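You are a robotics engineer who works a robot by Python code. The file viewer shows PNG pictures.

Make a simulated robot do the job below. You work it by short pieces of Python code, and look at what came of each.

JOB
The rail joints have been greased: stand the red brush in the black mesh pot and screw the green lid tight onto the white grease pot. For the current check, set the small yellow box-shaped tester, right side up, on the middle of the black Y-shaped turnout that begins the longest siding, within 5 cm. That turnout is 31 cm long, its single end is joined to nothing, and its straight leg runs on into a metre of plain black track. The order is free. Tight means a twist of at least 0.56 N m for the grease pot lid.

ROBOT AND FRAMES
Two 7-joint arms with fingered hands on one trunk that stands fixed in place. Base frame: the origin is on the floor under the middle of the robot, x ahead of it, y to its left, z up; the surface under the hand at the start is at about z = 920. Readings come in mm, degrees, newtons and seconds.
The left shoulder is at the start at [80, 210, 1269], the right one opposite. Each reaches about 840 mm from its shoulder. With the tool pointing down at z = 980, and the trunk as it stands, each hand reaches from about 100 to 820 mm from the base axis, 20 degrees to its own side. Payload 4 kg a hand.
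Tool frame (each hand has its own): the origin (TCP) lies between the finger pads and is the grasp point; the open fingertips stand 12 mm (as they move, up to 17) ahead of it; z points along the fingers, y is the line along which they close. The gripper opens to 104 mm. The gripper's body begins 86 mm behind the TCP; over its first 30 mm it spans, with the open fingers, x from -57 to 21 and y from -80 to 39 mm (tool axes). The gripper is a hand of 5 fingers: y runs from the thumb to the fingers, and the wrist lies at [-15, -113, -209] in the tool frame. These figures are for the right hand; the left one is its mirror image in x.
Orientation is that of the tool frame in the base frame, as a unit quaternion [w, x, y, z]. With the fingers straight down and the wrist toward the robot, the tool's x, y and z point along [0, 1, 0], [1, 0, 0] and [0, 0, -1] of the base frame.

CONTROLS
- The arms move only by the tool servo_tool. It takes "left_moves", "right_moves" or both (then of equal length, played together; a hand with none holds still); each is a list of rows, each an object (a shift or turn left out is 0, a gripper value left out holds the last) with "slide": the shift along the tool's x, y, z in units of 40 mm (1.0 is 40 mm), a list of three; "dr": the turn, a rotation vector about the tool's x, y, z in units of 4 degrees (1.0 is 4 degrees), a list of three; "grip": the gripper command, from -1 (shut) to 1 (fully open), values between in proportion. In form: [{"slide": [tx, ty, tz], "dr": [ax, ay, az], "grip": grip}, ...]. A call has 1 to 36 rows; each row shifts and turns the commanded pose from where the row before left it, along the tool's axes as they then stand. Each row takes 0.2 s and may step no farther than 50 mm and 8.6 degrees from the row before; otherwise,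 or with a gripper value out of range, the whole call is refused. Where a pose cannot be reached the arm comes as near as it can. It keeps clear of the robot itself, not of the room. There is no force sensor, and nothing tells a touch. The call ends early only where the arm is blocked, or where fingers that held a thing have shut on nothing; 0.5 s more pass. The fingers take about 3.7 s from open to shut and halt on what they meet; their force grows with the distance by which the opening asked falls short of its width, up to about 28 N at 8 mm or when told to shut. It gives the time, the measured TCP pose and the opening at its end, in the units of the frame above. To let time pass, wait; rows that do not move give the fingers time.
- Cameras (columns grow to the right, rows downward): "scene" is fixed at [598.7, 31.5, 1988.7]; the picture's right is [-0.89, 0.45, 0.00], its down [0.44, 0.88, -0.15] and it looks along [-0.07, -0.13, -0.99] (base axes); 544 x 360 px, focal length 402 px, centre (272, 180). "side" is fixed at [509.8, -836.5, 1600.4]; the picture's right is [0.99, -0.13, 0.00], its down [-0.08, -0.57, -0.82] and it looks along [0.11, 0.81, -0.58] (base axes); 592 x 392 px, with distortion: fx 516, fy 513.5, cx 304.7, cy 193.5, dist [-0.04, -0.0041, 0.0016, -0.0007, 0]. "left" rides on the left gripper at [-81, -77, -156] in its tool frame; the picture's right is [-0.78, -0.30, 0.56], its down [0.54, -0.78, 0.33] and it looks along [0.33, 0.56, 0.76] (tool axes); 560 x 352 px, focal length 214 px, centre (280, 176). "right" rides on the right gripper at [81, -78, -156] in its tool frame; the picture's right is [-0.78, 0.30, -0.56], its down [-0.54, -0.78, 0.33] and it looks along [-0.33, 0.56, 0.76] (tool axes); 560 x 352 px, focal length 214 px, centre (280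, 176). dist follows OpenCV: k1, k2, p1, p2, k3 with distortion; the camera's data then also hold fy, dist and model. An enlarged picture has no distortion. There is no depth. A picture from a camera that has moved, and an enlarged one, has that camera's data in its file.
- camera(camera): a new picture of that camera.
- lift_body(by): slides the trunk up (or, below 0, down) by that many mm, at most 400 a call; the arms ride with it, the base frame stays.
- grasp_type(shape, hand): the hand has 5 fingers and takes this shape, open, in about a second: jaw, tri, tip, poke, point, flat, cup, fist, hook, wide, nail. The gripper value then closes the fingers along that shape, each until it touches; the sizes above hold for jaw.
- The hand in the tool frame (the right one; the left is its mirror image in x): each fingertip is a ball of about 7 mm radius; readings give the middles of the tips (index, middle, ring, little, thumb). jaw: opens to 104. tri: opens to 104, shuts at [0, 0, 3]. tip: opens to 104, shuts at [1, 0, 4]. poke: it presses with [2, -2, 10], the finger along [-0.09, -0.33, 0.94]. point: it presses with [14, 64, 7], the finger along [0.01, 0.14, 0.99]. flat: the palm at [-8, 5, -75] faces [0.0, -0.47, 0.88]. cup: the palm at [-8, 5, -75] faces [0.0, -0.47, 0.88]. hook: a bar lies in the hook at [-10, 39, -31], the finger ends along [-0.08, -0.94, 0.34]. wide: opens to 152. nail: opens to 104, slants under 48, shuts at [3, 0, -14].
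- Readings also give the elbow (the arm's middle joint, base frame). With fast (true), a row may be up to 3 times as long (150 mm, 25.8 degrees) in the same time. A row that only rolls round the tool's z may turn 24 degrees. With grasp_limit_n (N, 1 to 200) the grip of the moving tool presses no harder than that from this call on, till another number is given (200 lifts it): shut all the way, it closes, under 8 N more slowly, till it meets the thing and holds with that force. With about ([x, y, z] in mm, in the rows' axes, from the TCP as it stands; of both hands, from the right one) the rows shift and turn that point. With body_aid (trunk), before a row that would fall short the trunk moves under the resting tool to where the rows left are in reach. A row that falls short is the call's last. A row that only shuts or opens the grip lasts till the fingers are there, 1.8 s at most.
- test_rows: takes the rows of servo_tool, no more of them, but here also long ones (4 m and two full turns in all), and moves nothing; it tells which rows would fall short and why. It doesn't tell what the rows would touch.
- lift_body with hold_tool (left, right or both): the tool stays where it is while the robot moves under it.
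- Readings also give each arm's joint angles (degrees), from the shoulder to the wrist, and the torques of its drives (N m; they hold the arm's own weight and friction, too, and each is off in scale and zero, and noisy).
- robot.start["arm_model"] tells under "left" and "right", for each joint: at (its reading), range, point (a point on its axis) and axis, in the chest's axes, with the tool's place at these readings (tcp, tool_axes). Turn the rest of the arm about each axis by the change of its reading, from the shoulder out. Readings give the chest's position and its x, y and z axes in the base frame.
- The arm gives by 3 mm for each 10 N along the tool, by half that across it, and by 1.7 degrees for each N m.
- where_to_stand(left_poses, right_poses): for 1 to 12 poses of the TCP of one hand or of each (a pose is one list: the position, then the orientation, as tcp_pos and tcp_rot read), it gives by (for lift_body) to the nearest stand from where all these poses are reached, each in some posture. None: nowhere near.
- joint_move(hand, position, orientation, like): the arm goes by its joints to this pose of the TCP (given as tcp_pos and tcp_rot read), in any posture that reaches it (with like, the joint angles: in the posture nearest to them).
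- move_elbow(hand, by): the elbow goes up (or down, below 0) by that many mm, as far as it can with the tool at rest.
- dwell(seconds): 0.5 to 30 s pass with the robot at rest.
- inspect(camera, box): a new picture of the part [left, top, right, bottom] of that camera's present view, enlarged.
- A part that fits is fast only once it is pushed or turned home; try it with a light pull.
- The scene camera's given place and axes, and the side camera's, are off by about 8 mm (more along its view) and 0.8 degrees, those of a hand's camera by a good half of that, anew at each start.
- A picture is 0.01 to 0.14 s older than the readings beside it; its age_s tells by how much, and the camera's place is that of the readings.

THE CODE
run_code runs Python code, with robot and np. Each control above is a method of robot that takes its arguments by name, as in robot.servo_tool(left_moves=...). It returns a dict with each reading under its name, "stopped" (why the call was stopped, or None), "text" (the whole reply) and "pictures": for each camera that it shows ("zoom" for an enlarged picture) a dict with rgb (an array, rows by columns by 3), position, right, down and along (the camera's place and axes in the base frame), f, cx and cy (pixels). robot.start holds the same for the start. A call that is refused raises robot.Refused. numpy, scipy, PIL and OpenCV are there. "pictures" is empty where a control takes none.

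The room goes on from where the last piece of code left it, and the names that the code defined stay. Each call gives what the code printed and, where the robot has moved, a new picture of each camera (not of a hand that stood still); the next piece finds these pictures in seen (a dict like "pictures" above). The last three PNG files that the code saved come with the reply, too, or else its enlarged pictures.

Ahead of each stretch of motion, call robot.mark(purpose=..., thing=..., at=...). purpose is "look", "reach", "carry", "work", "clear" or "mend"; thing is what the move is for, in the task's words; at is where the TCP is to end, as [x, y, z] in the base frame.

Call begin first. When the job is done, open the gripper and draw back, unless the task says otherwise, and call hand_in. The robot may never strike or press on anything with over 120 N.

Request:
begin()

```text
The code runs in /workdir/runs/start0.
clock: 0.0
left_tcp_pos: [465.7, 38.8, 1254.3]
left_tcp_rot: [-0.001, 0.706, 0.708, 0.0]
left_width: 103.7
left_shape: jaw
left_fingertips: [[-5.8, 58.2, 3.3], [11.3, 59.4, 3.4], [28.4, 60.3, -0.5], [42.9, 57.1, -19.2], [0.5, -58.6, 2.3]]
left_joint angles: [18.1, 101.5, -56.9, 97.0, 67.2, -112.3, 68.6]
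left_joint torques: [0.9, 15.52, 3.28, -1.39, -0.9, 0.4, 0.07]
left_elbow: [356.0, 316.2, 1320.9]
right_tcp_pos: [477.9, -352.2, 1242.3]
right_tcp_rot: [-0.001, 0.707, 0.707, 0.0]
right_width: 103.6
right_shape: jaw
right_fingertips: [[5.5, 58.1, 2.3], [-9.9, 58.9, 4.4], [-27.7, 59.7, -0.5], [-42.6, 57.3, -18.7], [0.1, -59.2, 1.9]]
right_joint angles: [62.2, 83.2, -39.3, 96.8, 69.1, -106.9, 19.3]
right_joint torques: [-0.03, 11.9, 4.5, 0.55, -0.33, 0.76, -0.01]
right_elbow: [208.3, -479.3, 1218.5]
trunk travel left (down, up): [-644.0, 196.0]
chest position: [3.4, -1.1, 1270.0]
chest axes: [[1.0, 0.0, -0.0027], [0.0, 1.0, 0.0009], [0.0027, -0.0009, 1.0]]
at 0 s; pictures: scene, right, left, side
```

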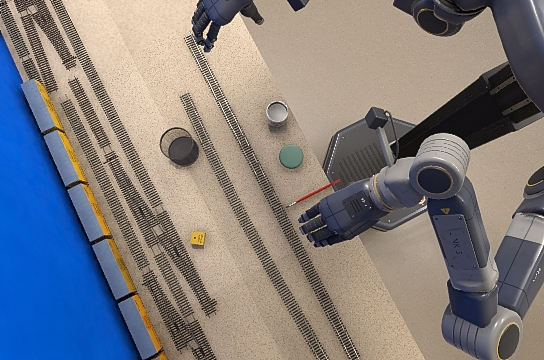

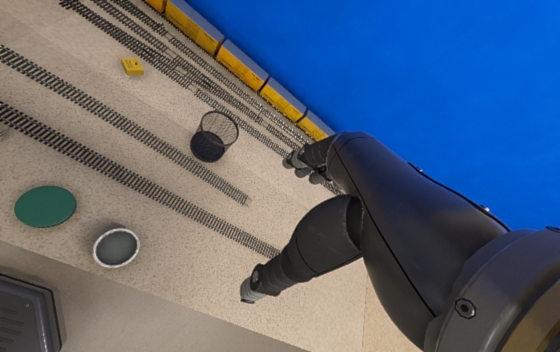

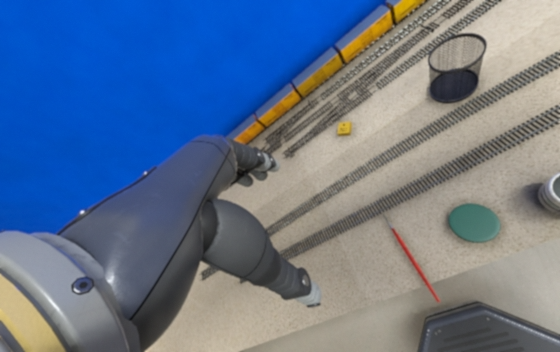

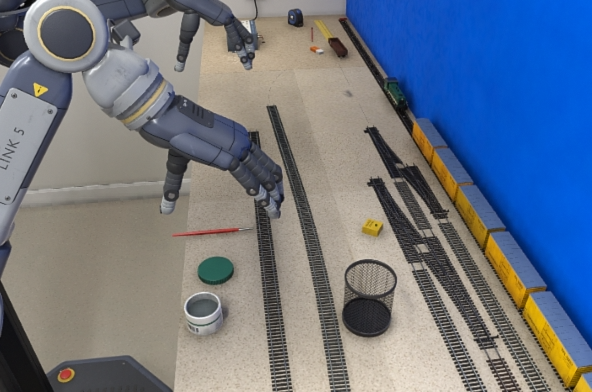

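```python
import json
print(robot.start.keys())
print(robot.start['text'])
print(robot.start['arm_model'])
for k,v in robot.start['pictures'].items():
    print(k,{a:(b if a!='rgb' else b.shape) for a,b in v.items()})
from PIL import Image
def save(p,name,s=1):
    im=Image.fromarray(np.asarray(p['rgb']).astype(np.uint8))
    if s!=1: im=im.resize((int(im.width*s),int(im.height*s)),Image.LANCZOS)
    im.save(name)
save(robot.start['pictures']['scene'],'scene.png',2.5)
save(robot.start['pictures']['side'],'side.png',2.5)
r=robot.inspect(camera='scene',box=[100,180,280,360])
print(r['text']); print({a:(b if a!='rgb' else b.shape) for a,b in r['pictures']['zoom'].items()})
save(r['pictures']['zoom'],'z1.png')
```

```text
dict_keys(['stopped', 'text', 'clock', 'left_tcp_pos', 'left_tcp_rot', 'left_width', 'left_shape', 'left_fingertips', 'left_joint angles', 'left_joint torques', 'left_elbow', 'right_tcp_pos', 'right_tcp_rot', 'right_width', 'right_shape', 'right_fingertips', 'right_joint angles', 'right_joint torques', 'right_elbow', 'trunk travel left (down, up)', 'chest position', 'chest axes', 'pictures', 'arm_model'])
clock: 0.0
left_tcp_pos: [465.7, 38.8, 1254.3]
left_tcp_rot: [-0.001, 0.706, 0.708, 0.0]
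left_width: 103.7
left_shape: jaw
left_fingertips: [[-5.8, 58.2, 3.3], [11.3, 59.4, 3.4], [28.4, 60.3, -0.5], [42.9, 57.1, -19.2], [0.5, -58.6, 2.3]]
left_joint angles: [18.1, 101.5, -56.9, 97.0, 67.2, -112.3, 68.6]
left_joint torques: [0.9, 15.52, 3.28, -1.39, -0.9, 0.4, 0.07]
left_elbow: [356.0, 316.2, 1320.9]
right_tcp_pos: [477.9, -352.2, 1242.3]
right_tcp_rot: [-0.001, 0.707, 0.707, 0.0]
right_width: 103.6
right_shape: jaw
right_fingertips: [[5.5, 58.1, 2.3], [-9.9, 58.9, 4.4], [-27.7, 59.7, -0.5], [-42.6, 57.3, -18.7], [0.1, -59.2, 1.9]]
right_joint angles: [62.2, 83.2, -39.3, 96.8, 69.1, -106.9, 19.3]
right_joint torques: [-0.03, 11.9, 4.5, 0.55, -0.33, 0.76, -0.01]
right_elbow: [208.3, -479.3, 1218.5]
trunk travel left (down, up): [-644.0, 196.0]
chest position: [3.4, -1.1, 1270.0]
chest axes: [[1.0, 0.0, -0.0027], [0.0, 1.0, 0.0009], [0.0027, -0.0009, 1.0]]
{'left': {'at': [18.13, 101.53, -56.95, 97.01, 67.24, -112.27, 68.61], 'range': [[-107.0, 107.0], [-66.0, 124.0], [-147.0, 147.0], [2.0, 147.0], [-164.0, 164.0], [-115.0, 115.0], [-172.0, 172.0]], 'point': [[76.4, 211.2, 70.1], [76.6, 211.2, 0.1], [160.4, 238.6, 18.3], [352.7, 319.3, 50.0], [337.8, 232.6, 93.4], [346.1, 56.9, 196.8], [388.4, 56.9, 141.0]], 'axis': [[-0.0027, 0.0009, 1.0], [0.3111, -0.9504, 0.0017], [-0.9307, -0.305, -0.2021], [0.3311, -0.467, -0.82], [-0.041, 0.861, -0.5069], [-0.7413, -0.3663, -0.5624], [-0.6045, 0.0002, 0.7966]], 'slides': [False, False, False, False, False, False, False], 'tcp': [460.3, 41.8, -12.1], 'tool_axes': [[-0.0012, 1.0, -0.0012], [1.0, 0.0012, 0.0033], [0.0033, -0.0012, -1.0]]}, 'right': {'at': [62.24, 83.18, -39.31, 96.79, 69.1, -106.92, 19.28], 'range': [[-107.0, 107.0], [-66.0, 124.0], [-147.0, 147.0], [2.0, 147.0], [-164.0, 164.0], [-115.0, 115.0], [-172.0, 172.0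]], 'point': [[76.4, -208.8, 70.5], [76.6, -208.8, 0.5], [118.3, -287.9, -10.0], [203.4, -476.7, -49.9], [244.9, -429.4, 25.3], [355.5, -364.7, 184.0], [397.9, -364.8, 128.3]], 'axis': [[0.0027, -0.0009, -1.0], [-0.8849, -0.4658, -0.0019], [0.4628, -0.8787, -0.1167], [-0.6513, -0.4264, 0.6277], [0.5424, 0.3168, 0.7781], [0.2634, -0.9436, 0.2006], [0.6054, -0.0002, -0.7959]], 'slides': [False, False, False, False, False, False, False], 'tcp': [469.9, -349.8, -24.7], 'tool_axes': [[-0.0006, 1.0, -0.0007], [1.0, 0.0006, 0.0045], [0.0045, -0.0007, -1.0]]}}
scene {'position': array([ 598.7,   31.5, 1988.7]), 'right': array([-0.8943,  0.4475,  0.    ]), 'down': array([ 0.4424,  0.8841, -0.1506]), 'along': array([-0.0674, -0.1346, -0.9886]), 'f': 401.6, 'cx': 272.0, 'cy': 180.0, 'age_s': 0.046, 'rgb': (360, 544, 3)}
right {'position': array([ 399. , -270.9, 1397.5]), 'right': array([ 0.2974, -0.7769,  0.5549]), 'down': array([-0.7772, -0.5346, -0.3319]), 'along': array([ 0.5545, -0.3326, -0.7628]), 'f': 213.8, 'cx': 280.0, 'cy': 176.0, 'age_s': 0.019, 'rgb': (352, 560, 3)}
left {'position': array([ 390.6,  -40.9, 1411. ]), 'right': array([-0.2965, -0.7756, -0.5572]), 'down': array([-0.7779,  0.5347, -0.3304]), 'along': array([ 0.5541,  0.3355, -0.7618]), 'f': 213.8, 'cx': 280.0, 'cy': 176.0, 'age_s': 0.035, 'rgb': (352, 560, 3)}
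side {'position': array([ 509.8, -836.5, 1600.4]), 'right': array([ 0.9909, -0.1345,  0.    ]), 'down': array([-0.0776, -0.5716, -0.8168]), 'along': array([ 0.1098,  0.8094, -0.5769]), 'f': 516.0, 'cx': 304.7, 'cy': 193.5, 'fy': 513.5, 'dist': array([-0.04  , -0.0041,  0.0016, -0.0007,  0.    ]), 'model': 'radial', 'age_s': 0.033, 'rgb': (392, 592, 3)}
2.00 times; it has an f, cx and cy of its own
{'position': array([ 598.7,   31.5, 1988.7]), 'right': array([-0.8943,  0.4475,  0.    ]), 'down': array([ 0.4424,  0.8841, -0.1506]), 'along': array([-0.0674, -0.1346, -0.9886]), 'f': 803.1, 'cx': 436.0, 'cy': 0.0, 'age_s': 0.046, 'rgb': (360, 544, 3)}
at 0 s; pictures: scene.png, side.png, z1.png
```

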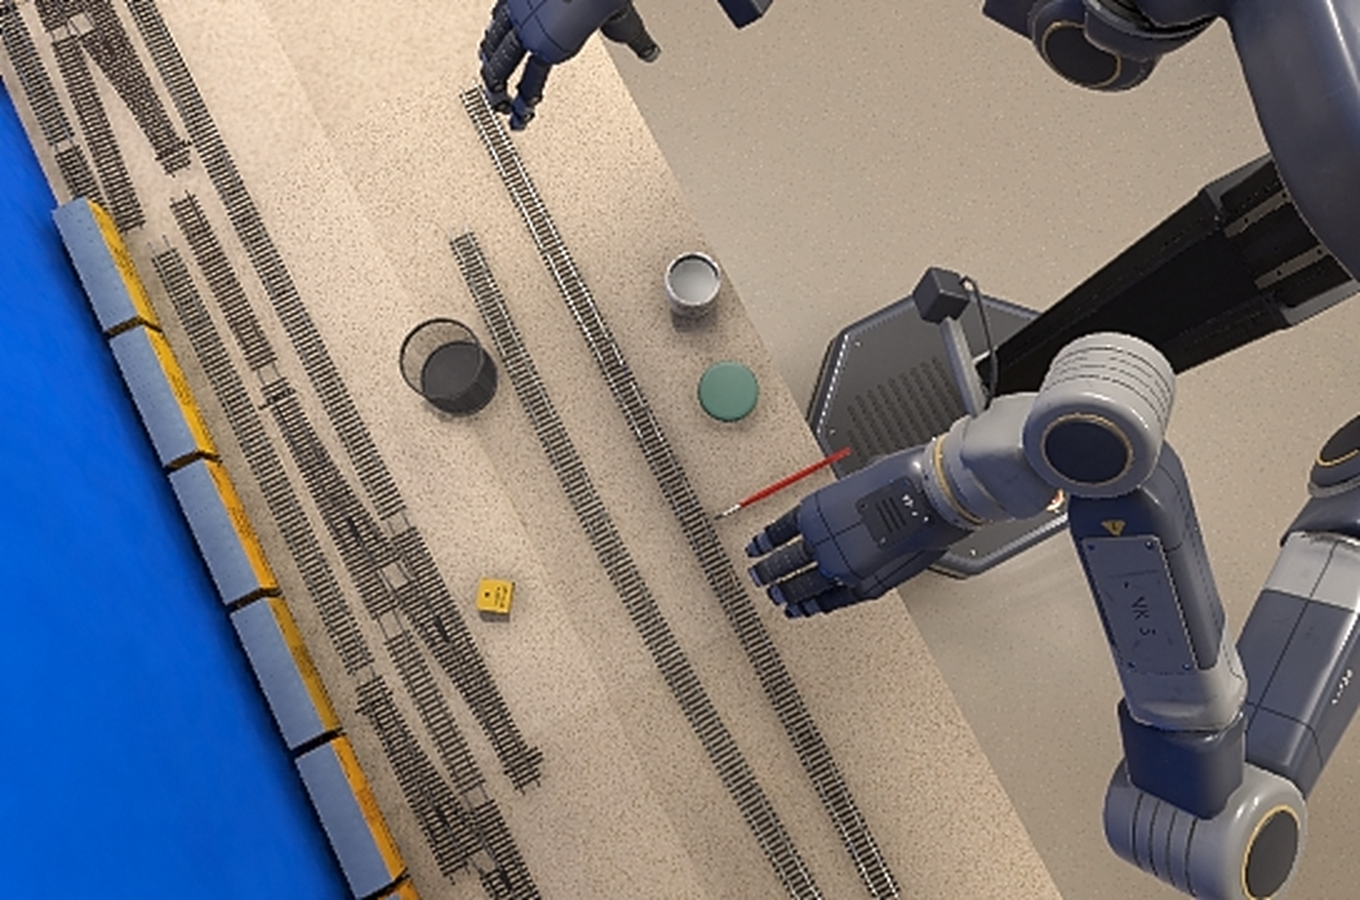

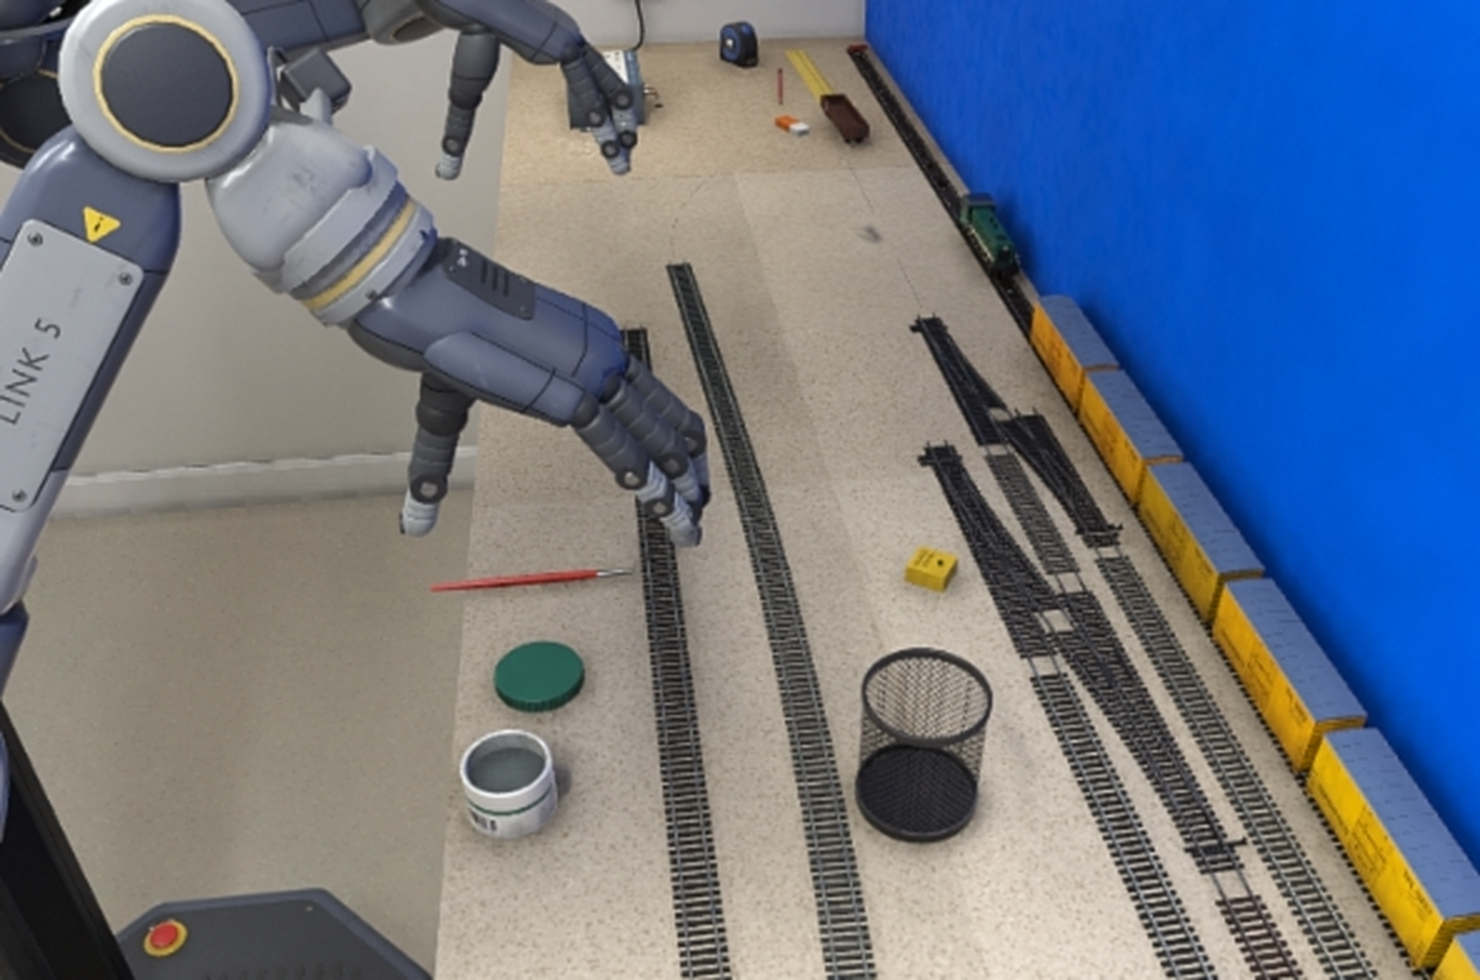

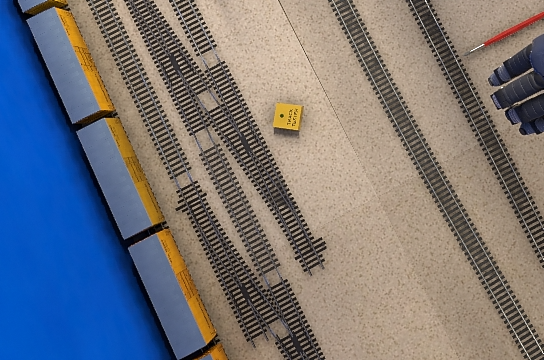

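```python
import cv2
from scipy.spatial.transform import Rotation as Rot
def ray(p,u,v):
    if 'dist' in p:
        K=np.array([[p['f'],0,p['cx']],[0,p['fy'],p['cy']],[0,0,1]])
        x,y=cv2.undistortPoints(np.array([[[u,v]]],float),K,np.array(p['dist']))[0,0]
    else:
        x=(u-p['cx'])/p['f']; y=(v-p['cy'])/p.get('fy',p['f'])
    d=np.array(p['along'])+x*np.array(p['right'])+y*np.array(p['down'])
    return np.array(p['position'],float), d/np.linalg.norm(d)
def onz(p,u,v,z):
    o,d=ray(p,u,v); return o+d*(z-o[2])/d[2]
def proj(p,X):
    X=np.array(X,float)-np.array(p['position'])
    z=X@np.array(p['along']); x=X@np.array(p['right'])/z; y=X@np.array(p['down'])/z
    if 'dist' in p:
        k1,k2,p1,p2,k3=p['dist']; r2=x*x+y*y; s=1+k1*r2+k2*r2*r2+k3*r2**3
        x,y=x*s+2*p1*x*y+p2*(r2+2*x*x), y*s+p1*(r2+2*y*y)+2*p2*x*y
    return np.stack([p['cx']+p['f']*x,p['cy']+p.get('fy',p['f'])*y],-1)
def tri(rays):
    A=np.zeros((3,3));b=np.zeros(3)
    for o,d in rays:
        M=np.eye(3)-np.outer(d,d);A+=M;b+=M@o
    X=np.linalg.solve(A,b)
    return X,[float(np.linalg.norm((np.eye(3)-np.outer(d,d))@(X-o))) for o,d in rays]
def zoom(cam,cx,cy,mag):
    W,H={'scene':(544,360),'side':(592,392),'left':(560,352),'right':(560,352)}[cam]
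    w=W/mag;h=H/mag
    l=min(max(cx-w/2,0),W-w);t=min(max(cy-h/2,0),H-h)
    r=robot.inspect(camera=cam,box=[float(l),float(t),float(l+w),float(t+h)])
    return r['pictures']['zoom']
def grid(ps,name,cols=2,s=1.5):
    ims=[cv2.resize(np.asarray(p['rgb'] if isinstance(p,dict) else p).astype(np.uint8),None,fx=s,fy=s,interpolation=cv2.INTER_CUBIC) for p in ps]
    h=max(i.shape[0] for i in ims);w=max(i.shape[1] for i in ims)
    rows=(len(ims)+cols-1)//cols
    out=np.zeros((rows*h,cols*w,3),np.uint8)
    for k,i in enumerate(ims):
        out[(k//cols)*h:(k//cols)*h+i.shape[0],(k%cols)*w:(k%cols)*w+i.shape[1]]=i
    Image.fromarray(out).save(name)
Z={}
Z['sc_pot']=zoom('scene',283,135,4)
Z['si_pot']=zoom('side',210,296,4)
Z['sc_tester']=zoom('scene',198,239,6)
Z['si_tester']=zoom('side',372,228,6)
Z['sc_brush']=zoom('scene',314,194,6)
Z['si_brush']=zoom('side',213,232,6)
Z['sc_mesh']=zoom('scene',180,147,6)
Z['si_mesh']=zoom('side',370,297,4)
grid([Z['sc_pot'],Z['si_pot'],Z['sc_tester'],Z['si_tester']],'a.png')
grid([Z['sc_brush'],Z['si_brush'],Z['sc_mesh'],Z['si_mesh']],'b.png')
for k,p in Z.items(): print(k,p['f'],p['cx'],p['cy'],p.get('fy'),p['rgb'].shape)
S=robot.start['pictures']
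for n,a,b in [('tester',(198,238),(372.5,225.5)),('lid',(291,156),(215.5,269)),('pot rim',(277,112),(203,306)),('brush end',(340,180.5),(172.5,235.5)),('brush tip',(287,207),(254,228)),('mesh base',(183.5,151),(366.5,316.5)),('mesh rim',(177,144),(370.5,278.5)),('turn end',(212,313),(376,179))]:
    print(n,tri([ray(S['scene'],*a),ray(S['side'],*b)]),onz(S['scene'],*a,920),onz(S['side'],*b,920))
```

```text
sc_pot 1606.2 228.0 360.0 None (360, 544, 3)
si_pot 2039.3 672.2 -212.6 None (393, 592, 3)
sc_tester 2409.4 716.0 -174.0 None (360, 544, 3)
si_tester 3074.8 -106.2 -10.7 None (393, 592, 3)
sc_brush 2409.4 20.0 96.0 None (360, 544, 3)
si_brush 3070.8 842.9 -34.4 None (393, 592, 3)
sc_mesh 2409.4 824.0 378.0 None (360, 544, 3)
si_mesh 2041.1 35.9 -216.8 None (393, 592, 3)
tester (array([757.81883176, -58.90239938, 954.92428172]), [5.903947809260296, 5.903947809260107]) [769.29299983 -63.03544971 920.        ] [764.79275449 -17.09295949 920.        ]
lid (array([ 448.49652238, -143.99967571,  954.50634172]), [6.408459481359169, 6.408459481359214]) [ 450.16831132 -149.88563946  920.        ] [ 438.4389446  -105.85522488  920.        ]
pot rim (array([ 432.36407908, -259.17649982,  984.86418779]), [6.324681475591927, 6.324681475592045]) [ 428.4330652  -277.78799738  920.        ] [ 417.15060347 -197.21011304  920.        ]
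brush end (array([362.75926394, -29.43037291, 947.38132787]), [5.927612303436047, 5.9276123034359784]) [362.784841   -30.89281499 920.        ] [350.25093043   5.99928704 920.        ]
brush tip (array([520.98619195, -29.09138726, 949.5012588 ]), [3.7725388583037023, 3.772538858303762]) [522.66164423 -31.04163648 920.        ] [517.56950664   8.08162871 920.        ]
mesh base (array([ 695.01032657, -283.14164847,  948.27551436]), [7.738730638271366, 7.738730638271154]) [ 705.52284327 -293.19723063  920.        ] [ 694.82388791 -258.94402018  920.        ]
mesh rim (array([ 694.64565313, -280.59225184, 1032.73790997]), [6.545941928408461, 6.545941928408725]) [ 713.22294775 -318.898805    920.        ] [ 723.3181918  -170.17052178  920.        ]
turn end (array([809.80240047, 124.14952196, 941.37153798]), [3.415774635277126, 3.4157746352771805]) [817.61383653 125.4928192  920.        ] [815.82804212 154.97232628 920.        ]
at 0 s; pictures: a.png, b.png
```

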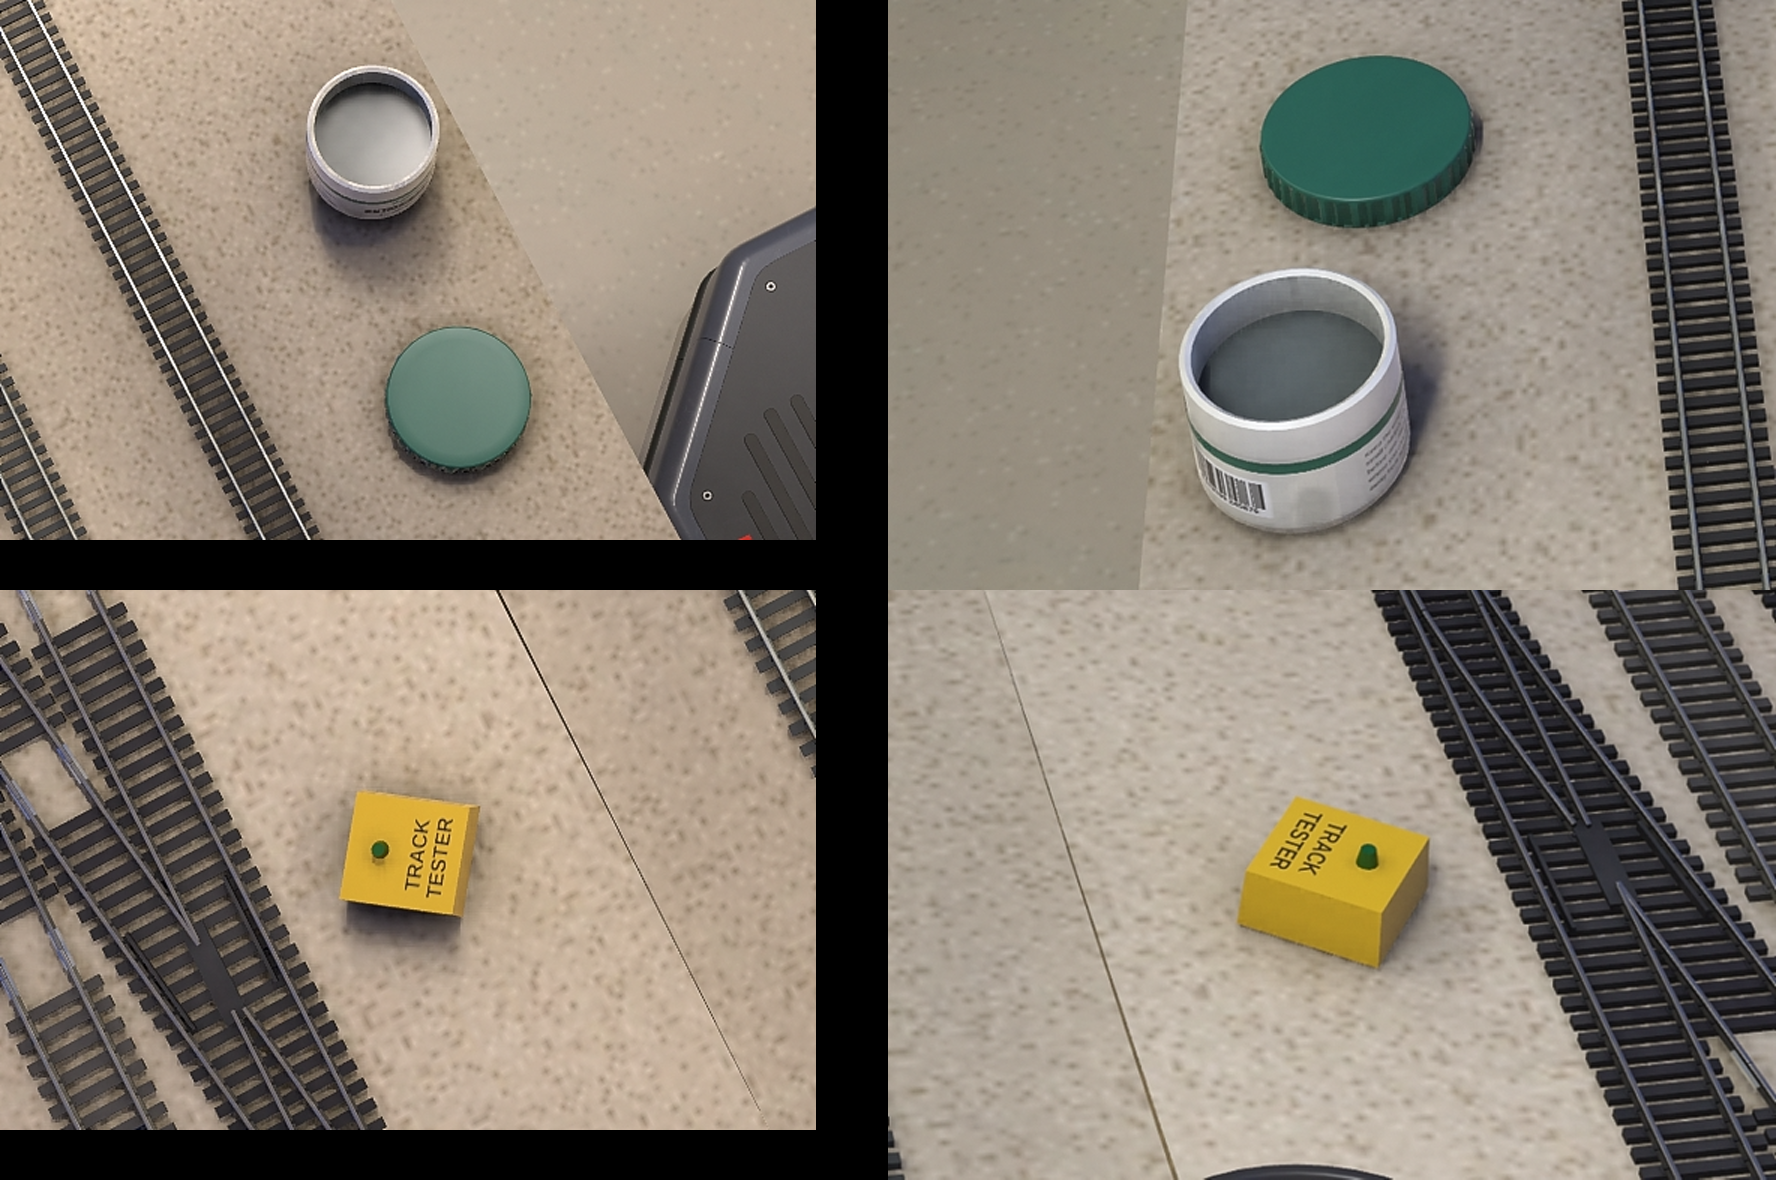

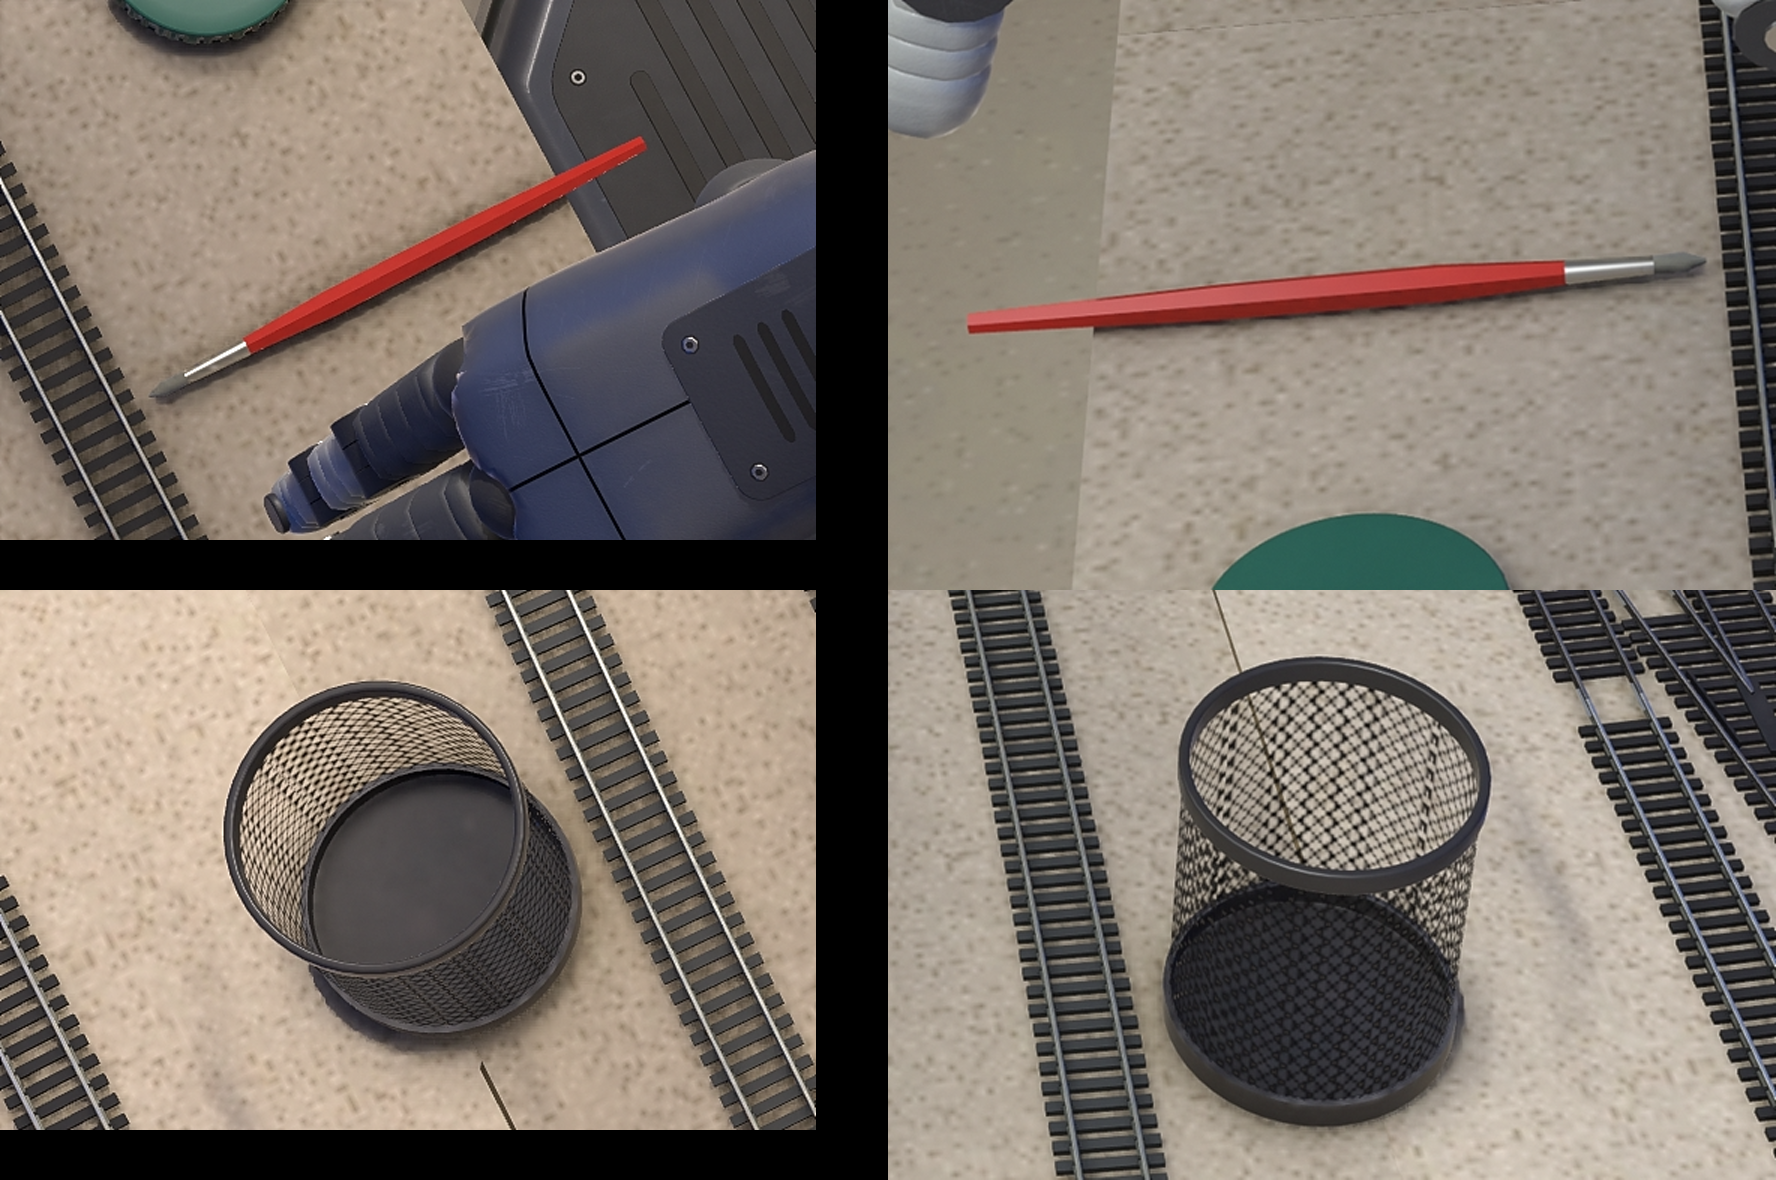

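```python
def mosaic(cam,mag=4,region=None):
    W,H={'scene':(544,360),'side':(592,392),'left':(560,352),'right':(560,352)}[cam]
    base=robot.camera(camera=cam)['pictures'][cam]
    f=base['f']*mag; cx=base['cx']*mag; cy=base['cy']*mag
    out=np.zeros((H*mag,W*mag,3),np.float32); wt=np.zeros((H*mag,W*mag),np.float32)
    l0,t0,r0,b0=region or (0,0,W,H)
    w=W/mag;h=H/mag
    nx=max(1,int(np.ceil((r0-l0-w)/(w*0.9)))+1); ny=max(1,int(np.ceil((b0-t0-h)/(h*0.9)))+1)
    for x in np.linspace(l0+w/2,r0-w/2,nx):
        for y in np.linspace(t0+h/2,b0-h/2,ny):
            p=zoom(cam,x,y,mag)
            s=f/p['f']
            # pixel-edge coordinates convention
            M=np.array([[s,0,cx-s*p['cx']+0.5*s-0.5],[0,s,cy-s*p['cy']+0.5*s-0.5]])
            im=np.asarray(p['rgb']).astype(np.float32)
            m=np.ones(im.shape[:2],np.float32); m[:2]=m[-2:]=0; m[:,:2]=m[:,-2:]=0
            m=cv2.distanceTransform(m.astype(np.uint8),cv2.DIST_L2,3).clip(0,20)
            a=cv2.warpAffine(im,M,(W*mag,H*mag),flags=cv2.INTER_CUBIC); mm=cv2.warpAffine(m,M,(W*mag,H*mag))
            out+=a*mm[...,None]; wt+=mm
    out=(out/np.maximum(wt,1e-6)[...,None]).clip(0,255).astype(np.uint8)
    return dict(rgb=out,position=base['position'],right=base['right'],down=base['down'],along=base['along'],f=f,cx=cx-0.5,cy=cy-0.5)
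M0={c:mosaic(c) for c in ['scene','side','left','right']}
def topdown(p,x0,x1,y0,y1,z,res=1.0):
    # picture: columns = -y (left is +y), rows = -x
    ys=np.arange(y1,y0,-res); xs=np.arange(x1,x0,-res)
    YY,XX=np.meshgrid(ys,xs)
    uv=proj(p,np.stack([XX,YY,np.full_like(XX,z)],-1)).astype(np.float32)
    return cv2.remap(np.asarray(p['rgb']).astype(np.uint8),uv[...,0],uv[...,1],cv2.INTER_CUBIC)
Image.fromarray(np.vstack([topdown(M0['scene'],340,1050,-1100,700,930),topdown(M0['side'],340,1050,-1100,700,930)])).save('a.png')
save(M0['left'],'b.png',0.8); save(M0['right'],'c.png',0.8)
```

```text
at 0 s; pictures: a.png, b.png, c.png
```

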